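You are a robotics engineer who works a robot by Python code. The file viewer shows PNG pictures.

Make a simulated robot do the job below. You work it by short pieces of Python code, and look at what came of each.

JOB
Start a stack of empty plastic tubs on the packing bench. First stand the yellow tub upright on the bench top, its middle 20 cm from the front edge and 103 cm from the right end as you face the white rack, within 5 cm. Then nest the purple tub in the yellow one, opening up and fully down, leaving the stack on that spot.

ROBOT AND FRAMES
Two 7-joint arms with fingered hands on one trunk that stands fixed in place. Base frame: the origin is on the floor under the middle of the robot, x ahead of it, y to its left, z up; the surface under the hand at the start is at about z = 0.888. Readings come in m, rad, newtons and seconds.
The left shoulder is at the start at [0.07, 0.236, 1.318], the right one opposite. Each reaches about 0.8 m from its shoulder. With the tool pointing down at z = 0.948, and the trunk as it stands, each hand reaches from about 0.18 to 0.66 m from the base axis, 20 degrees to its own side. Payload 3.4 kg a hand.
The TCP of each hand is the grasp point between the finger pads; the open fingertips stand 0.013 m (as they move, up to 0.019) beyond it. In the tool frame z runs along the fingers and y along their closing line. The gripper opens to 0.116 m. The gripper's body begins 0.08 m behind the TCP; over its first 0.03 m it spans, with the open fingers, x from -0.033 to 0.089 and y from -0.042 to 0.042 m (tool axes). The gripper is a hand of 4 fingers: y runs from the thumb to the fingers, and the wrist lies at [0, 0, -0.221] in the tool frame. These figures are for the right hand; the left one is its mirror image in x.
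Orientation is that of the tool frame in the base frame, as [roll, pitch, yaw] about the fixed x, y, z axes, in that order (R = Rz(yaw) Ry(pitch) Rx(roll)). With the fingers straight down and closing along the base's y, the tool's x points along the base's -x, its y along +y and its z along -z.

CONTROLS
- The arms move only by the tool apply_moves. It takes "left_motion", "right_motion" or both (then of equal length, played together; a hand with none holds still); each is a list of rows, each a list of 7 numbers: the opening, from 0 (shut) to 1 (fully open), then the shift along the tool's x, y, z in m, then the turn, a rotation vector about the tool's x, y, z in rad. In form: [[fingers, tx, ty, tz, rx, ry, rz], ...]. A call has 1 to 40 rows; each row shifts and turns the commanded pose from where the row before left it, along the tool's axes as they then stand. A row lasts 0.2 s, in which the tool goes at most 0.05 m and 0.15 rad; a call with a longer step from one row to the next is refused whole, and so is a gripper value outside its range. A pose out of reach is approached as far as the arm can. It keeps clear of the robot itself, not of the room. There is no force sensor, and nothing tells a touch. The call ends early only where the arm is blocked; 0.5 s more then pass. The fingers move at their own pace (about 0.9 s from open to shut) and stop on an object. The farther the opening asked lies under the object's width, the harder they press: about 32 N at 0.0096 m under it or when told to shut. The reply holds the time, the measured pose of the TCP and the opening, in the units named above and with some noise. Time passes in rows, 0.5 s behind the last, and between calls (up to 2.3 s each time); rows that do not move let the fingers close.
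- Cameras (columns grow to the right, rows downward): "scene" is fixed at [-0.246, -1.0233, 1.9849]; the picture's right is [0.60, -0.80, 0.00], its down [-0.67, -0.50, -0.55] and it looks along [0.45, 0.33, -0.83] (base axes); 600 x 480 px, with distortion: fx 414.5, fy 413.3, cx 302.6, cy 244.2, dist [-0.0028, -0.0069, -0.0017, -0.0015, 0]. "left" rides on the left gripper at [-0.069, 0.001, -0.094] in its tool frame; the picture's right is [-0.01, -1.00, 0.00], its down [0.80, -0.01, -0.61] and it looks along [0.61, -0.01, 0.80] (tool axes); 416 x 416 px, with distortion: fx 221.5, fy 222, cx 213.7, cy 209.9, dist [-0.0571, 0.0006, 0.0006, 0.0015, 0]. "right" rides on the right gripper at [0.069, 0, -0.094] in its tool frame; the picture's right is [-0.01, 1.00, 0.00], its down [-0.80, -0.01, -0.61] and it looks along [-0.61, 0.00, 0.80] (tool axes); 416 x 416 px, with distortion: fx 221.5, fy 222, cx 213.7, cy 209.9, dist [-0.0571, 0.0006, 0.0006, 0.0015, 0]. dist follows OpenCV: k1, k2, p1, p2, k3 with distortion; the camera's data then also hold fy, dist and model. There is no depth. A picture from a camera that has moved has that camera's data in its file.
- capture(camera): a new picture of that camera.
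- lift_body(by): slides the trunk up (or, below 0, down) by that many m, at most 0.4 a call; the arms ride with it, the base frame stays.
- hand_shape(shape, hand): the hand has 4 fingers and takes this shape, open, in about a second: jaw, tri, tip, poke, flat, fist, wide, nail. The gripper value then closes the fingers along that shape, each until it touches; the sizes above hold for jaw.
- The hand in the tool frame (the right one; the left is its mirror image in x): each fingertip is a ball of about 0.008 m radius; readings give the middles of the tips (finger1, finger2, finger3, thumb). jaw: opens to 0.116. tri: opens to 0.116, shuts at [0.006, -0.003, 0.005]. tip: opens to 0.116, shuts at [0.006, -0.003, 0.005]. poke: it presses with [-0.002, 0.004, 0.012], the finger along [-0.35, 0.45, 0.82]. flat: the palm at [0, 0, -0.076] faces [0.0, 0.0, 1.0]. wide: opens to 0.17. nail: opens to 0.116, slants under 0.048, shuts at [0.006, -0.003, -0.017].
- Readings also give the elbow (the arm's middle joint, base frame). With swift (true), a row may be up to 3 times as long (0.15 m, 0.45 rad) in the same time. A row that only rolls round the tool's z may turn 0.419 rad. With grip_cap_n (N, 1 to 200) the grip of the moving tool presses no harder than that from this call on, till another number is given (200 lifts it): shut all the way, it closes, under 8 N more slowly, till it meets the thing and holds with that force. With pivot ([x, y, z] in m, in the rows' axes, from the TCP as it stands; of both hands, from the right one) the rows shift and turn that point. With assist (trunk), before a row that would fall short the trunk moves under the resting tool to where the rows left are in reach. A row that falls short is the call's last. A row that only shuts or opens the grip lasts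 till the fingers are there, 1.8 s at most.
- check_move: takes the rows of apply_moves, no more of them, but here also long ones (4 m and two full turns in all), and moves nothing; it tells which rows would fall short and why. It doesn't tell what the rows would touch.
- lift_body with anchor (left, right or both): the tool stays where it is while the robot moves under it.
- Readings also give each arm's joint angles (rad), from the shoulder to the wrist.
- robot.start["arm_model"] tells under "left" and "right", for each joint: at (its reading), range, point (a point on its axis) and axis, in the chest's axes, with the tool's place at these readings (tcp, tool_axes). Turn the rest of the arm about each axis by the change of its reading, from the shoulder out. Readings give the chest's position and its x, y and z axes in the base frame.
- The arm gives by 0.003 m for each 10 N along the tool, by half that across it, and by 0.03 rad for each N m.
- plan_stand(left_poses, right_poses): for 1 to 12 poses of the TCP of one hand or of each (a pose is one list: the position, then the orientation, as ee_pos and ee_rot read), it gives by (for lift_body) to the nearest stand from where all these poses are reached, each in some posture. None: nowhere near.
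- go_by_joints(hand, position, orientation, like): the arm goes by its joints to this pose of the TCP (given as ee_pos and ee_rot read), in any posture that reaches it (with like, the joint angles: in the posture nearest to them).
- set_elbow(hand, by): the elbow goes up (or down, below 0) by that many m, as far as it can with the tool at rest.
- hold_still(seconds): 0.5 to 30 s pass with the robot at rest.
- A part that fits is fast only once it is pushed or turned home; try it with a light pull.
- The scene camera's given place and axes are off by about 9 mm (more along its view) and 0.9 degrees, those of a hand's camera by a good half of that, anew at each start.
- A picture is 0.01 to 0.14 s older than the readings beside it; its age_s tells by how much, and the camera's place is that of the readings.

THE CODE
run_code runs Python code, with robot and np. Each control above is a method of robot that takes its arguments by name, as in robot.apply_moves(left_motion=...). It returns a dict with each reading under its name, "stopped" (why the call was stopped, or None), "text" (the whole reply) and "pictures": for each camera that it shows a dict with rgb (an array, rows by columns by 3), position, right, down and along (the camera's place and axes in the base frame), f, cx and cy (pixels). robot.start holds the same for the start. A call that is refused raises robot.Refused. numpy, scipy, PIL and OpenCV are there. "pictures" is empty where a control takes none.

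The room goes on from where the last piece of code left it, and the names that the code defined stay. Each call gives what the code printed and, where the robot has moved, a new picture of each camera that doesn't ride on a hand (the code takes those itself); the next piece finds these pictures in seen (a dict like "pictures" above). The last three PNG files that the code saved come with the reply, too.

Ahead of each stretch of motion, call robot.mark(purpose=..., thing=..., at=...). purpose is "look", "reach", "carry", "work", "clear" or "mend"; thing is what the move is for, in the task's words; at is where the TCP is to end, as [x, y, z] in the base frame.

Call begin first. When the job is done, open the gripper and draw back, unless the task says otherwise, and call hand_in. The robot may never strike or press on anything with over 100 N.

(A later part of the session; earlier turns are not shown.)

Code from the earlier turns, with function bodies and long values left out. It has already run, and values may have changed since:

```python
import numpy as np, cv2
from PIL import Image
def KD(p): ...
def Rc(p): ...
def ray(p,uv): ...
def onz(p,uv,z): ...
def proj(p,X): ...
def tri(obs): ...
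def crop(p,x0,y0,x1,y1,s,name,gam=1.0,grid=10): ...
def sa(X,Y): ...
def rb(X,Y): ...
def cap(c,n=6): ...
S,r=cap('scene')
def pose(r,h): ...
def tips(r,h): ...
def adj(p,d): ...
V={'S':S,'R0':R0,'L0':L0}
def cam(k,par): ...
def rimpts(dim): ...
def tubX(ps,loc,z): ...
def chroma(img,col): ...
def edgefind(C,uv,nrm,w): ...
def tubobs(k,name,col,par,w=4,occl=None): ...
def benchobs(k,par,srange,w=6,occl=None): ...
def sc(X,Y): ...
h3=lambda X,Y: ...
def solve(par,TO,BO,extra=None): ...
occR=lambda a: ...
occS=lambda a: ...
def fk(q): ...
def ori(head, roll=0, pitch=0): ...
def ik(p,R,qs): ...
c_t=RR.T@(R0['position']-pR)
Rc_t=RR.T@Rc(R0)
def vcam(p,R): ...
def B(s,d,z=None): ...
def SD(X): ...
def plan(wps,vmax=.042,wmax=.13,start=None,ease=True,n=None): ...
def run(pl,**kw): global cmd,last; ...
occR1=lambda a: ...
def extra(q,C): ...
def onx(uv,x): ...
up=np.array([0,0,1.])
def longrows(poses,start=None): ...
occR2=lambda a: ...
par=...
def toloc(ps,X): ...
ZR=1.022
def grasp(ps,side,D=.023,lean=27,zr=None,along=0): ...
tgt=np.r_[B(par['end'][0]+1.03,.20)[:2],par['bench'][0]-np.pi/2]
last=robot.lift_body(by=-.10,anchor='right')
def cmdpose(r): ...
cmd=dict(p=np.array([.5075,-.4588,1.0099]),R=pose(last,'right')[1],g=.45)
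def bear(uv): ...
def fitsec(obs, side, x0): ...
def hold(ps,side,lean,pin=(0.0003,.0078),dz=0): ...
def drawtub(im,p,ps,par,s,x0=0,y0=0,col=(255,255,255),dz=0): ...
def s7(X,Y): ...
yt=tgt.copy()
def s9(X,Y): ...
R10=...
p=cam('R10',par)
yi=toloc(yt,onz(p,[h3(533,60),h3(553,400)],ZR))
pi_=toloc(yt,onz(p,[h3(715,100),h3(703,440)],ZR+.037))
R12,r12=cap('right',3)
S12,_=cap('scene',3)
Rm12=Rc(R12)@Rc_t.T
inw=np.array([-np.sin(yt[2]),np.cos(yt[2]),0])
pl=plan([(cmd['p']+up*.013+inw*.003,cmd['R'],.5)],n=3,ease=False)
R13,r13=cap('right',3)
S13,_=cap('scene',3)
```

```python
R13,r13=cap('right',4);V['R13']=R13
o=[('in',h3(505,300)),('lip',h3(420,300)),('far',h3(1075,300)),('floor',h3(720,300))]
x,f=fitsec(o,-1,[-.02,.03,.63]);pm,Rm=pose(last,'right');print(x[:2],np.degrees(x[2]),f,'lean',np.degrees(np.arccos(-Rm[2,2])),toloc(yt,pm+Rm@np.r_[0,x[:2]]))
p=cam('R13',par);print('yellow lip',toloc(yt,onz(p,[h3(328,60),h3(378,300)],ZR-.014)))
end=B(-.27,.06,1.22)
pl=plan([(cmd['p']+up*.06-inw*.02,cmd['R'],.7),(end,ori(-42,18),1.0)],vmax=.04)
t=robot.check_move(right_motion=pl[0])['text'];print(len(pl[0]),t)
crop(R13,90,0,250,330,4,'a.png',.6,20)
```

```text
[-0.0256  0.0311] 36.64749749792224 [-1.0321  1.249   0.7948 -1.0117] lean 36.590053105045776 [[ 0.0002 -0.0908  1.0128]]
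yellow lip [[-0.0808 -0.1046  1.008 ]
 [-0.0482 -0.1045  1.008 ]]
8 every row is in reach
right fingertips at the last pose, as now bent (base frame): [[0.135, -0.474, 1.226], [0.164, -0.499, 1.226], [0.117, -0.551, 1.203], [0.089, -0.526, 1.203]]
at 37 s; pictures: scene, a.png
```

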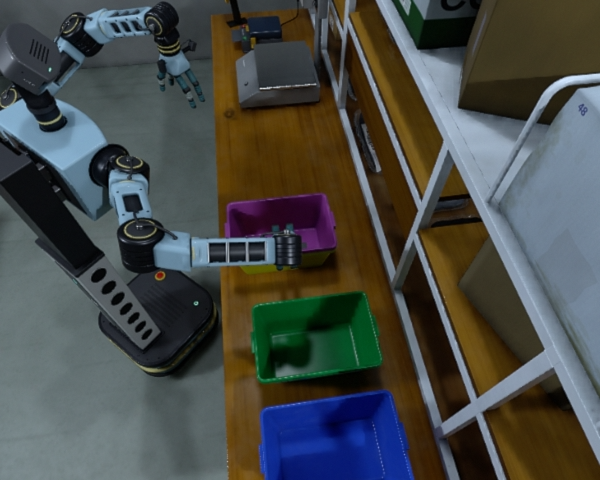

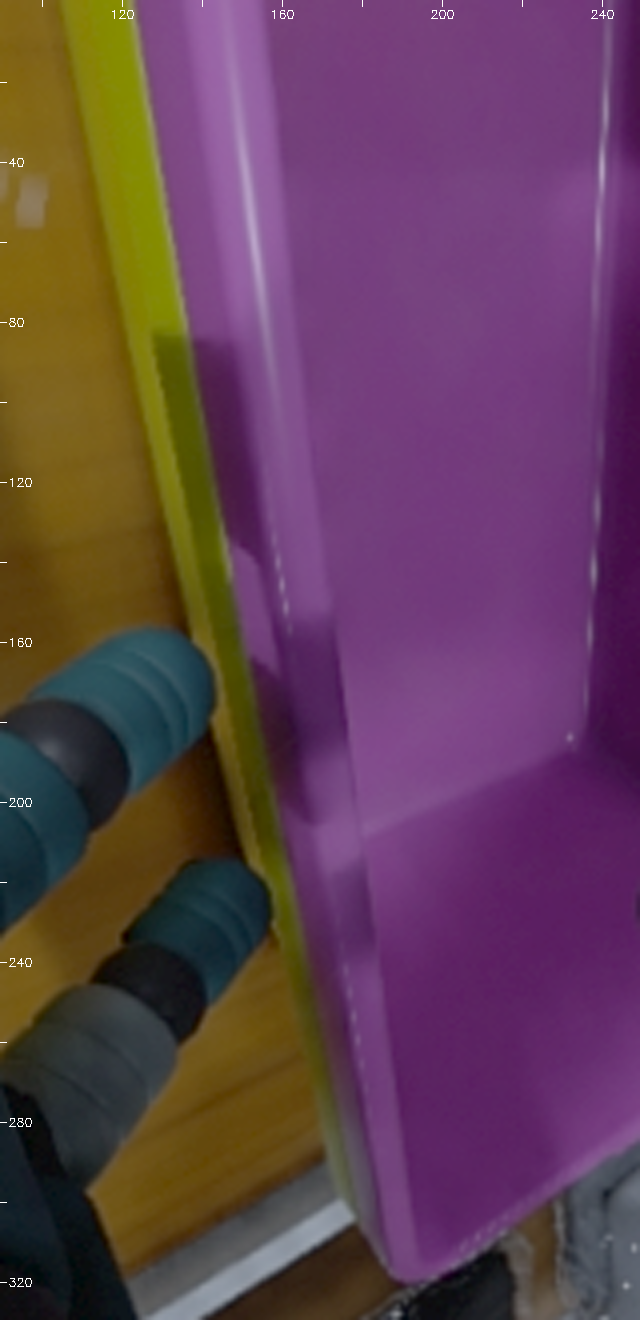

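```python
robot.mark(purpose='clear',thing='stack of tubs',at=[float(x) for x in end])
run(pl)
S14,_=cap('scene',6);R14,_=cap('right',4);V['S14']=S14;V['R14']=R14
p=cam('S14',par);im=cv2.resize((255*(p['rgb'][150:310,200:380]/255.)**.7).astype(np.uint8),None,fx=6,fy=6,interpolation=cv2.INTER_CUBIC)
drawtub(im,p,tgt,par,6,200,150,dz=.014);Image.fromarray(im).save('b.png')
p=cam('R14',par);im=cv2.resize((255*(p['rgb']/255.)**.6).astype(np.uint8),None,fx=3,fy=3,interpolation=cv2.INTER_CUBIC)
drawtub(im,p,tgt,par,3,dz=.014);Image.fromarray(im).save('a.png')
Image.fromarray(np.clip(np.abs(S14['rgb'].astype(int)-S['rgb'])*3,0,255).astype(np.uint8)).resize((1200,960)).save('c.png')
```

```text
stopped None t 39.0 pos [ 0.1257 -0.5135  1.2208] err [-0.002  -0.0009  0.0008] roterr [-0.003  -0.004  -0.0016] w 0.1157 q [1.346, 2.567, -0.867, 1.873, -0.848, 1.951, 1.913] elbow [-0.1388, -0.4033, 1.2837] chest [0.0018, -0.0022, 1.2177]
at 39 s; pictures: scene, b.png, a.png, c.png
```

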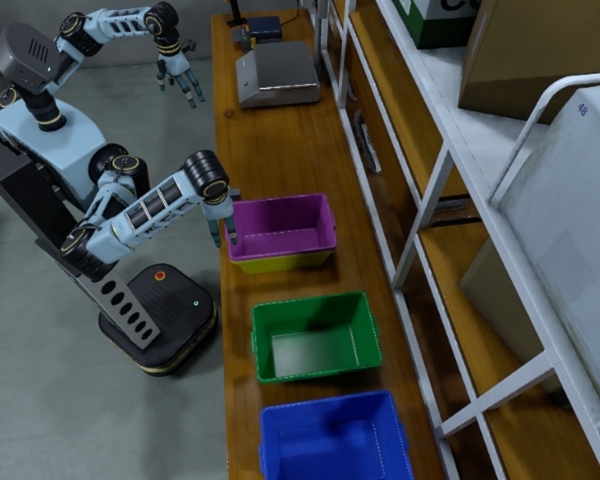

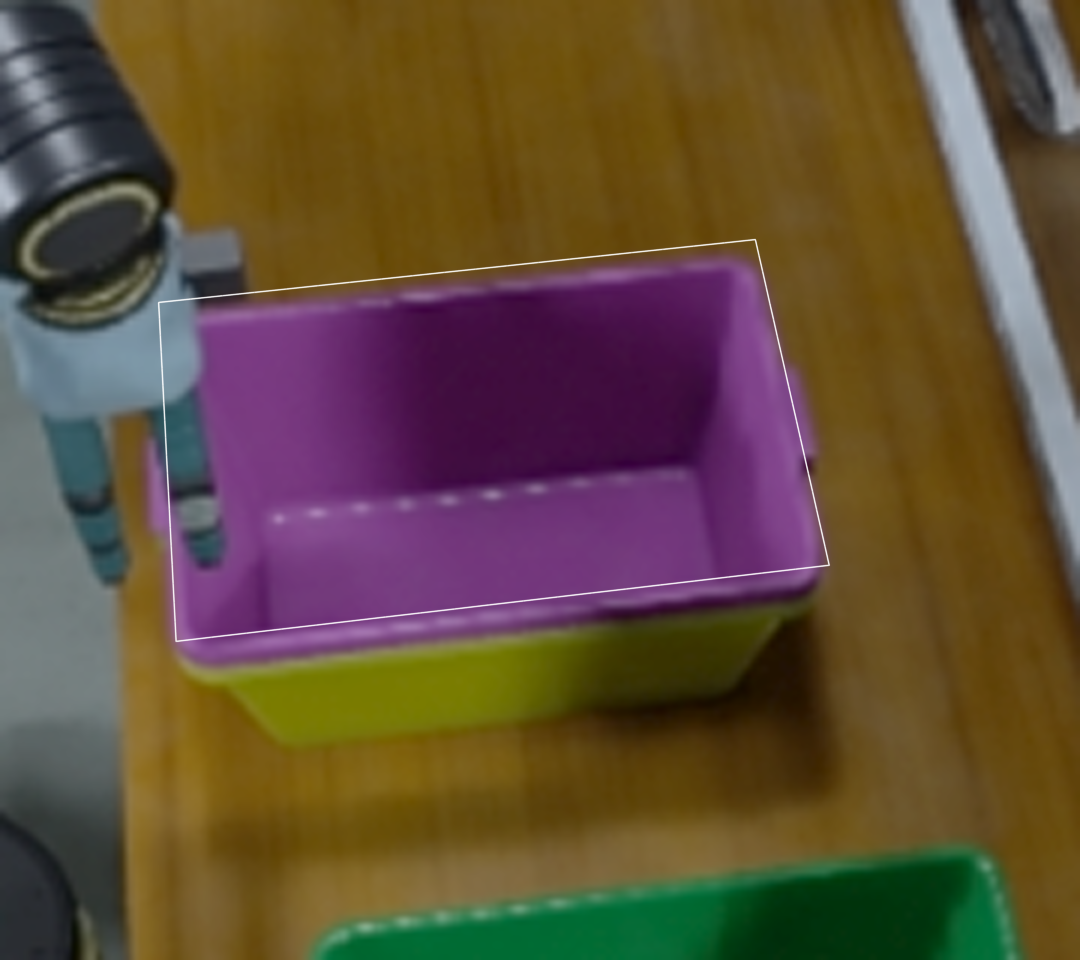

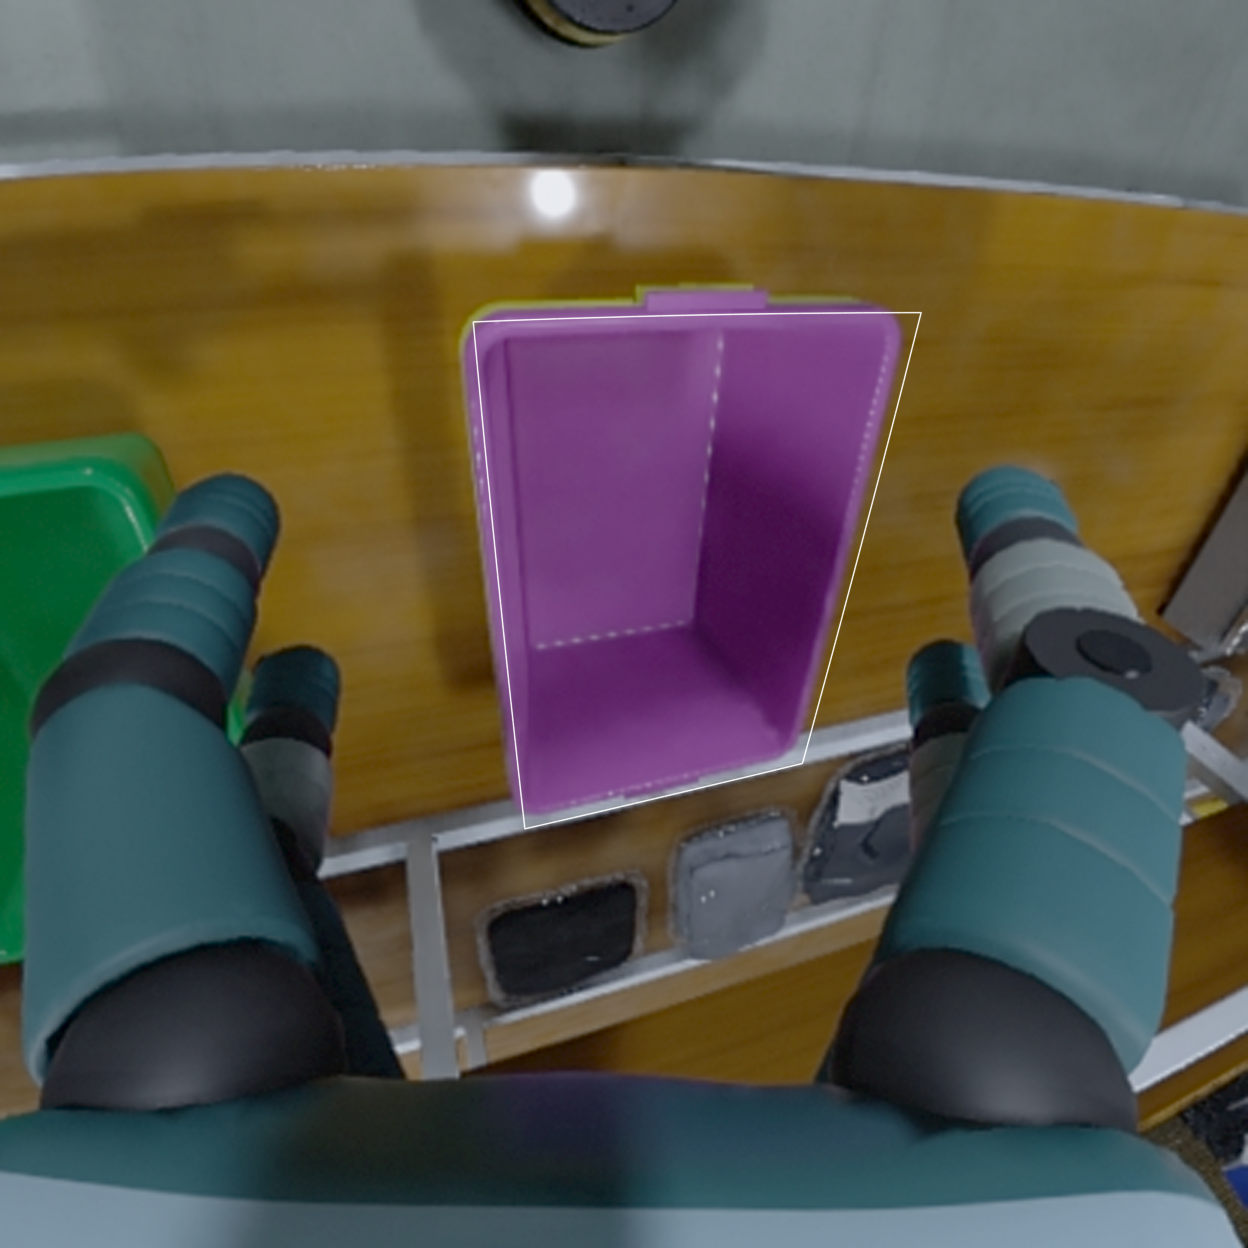

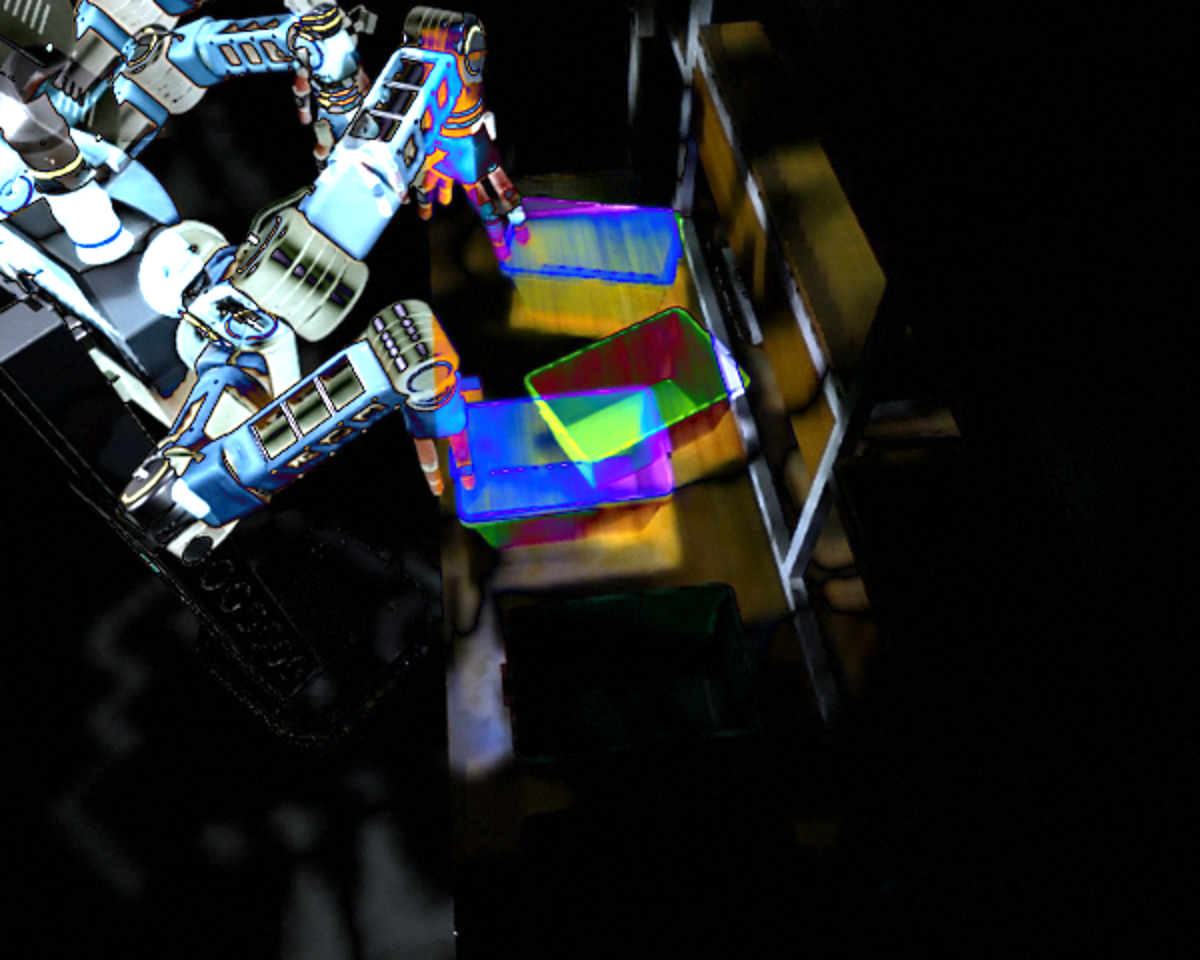

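```python
def s14(X,Y): return (200+X/6-.5,150+Y/6-.5)
p=cam('S14',par)
T=SD(onz(p,[s14(146,440),s14(152,533),s14(797,366),s14(818,454)],ZR+.011));c=T.mean(0)
print('scene: from front',c[1],'from right end',c[0]-par['end'][0])
p=cam('R14',par)
T=SD(onz(p,[h3(647,293),h3(767,291),h3(625,797),h3(700,780)],ZR+.011));c=T.mean(0)
E=SD(onz(p,[h3(300,166),h3(700,169),h3(1000,188)],.888))
print('hand: from front',c[1]-E[:,1].mean(),'from right end',c[0]-par['end'][0],E[:,1])
```

```text
scene: from front 0.1990282975878826 from right end 1.0207708179288268
hand: from front 0.1955641572187756 from right end 1.024691024289493 [-0.0005 -0.0025 -0.0033]
at 39 s; pictures: none, as the robot has not moved
```

Request:
hand_in()

```text
Handed in.
```

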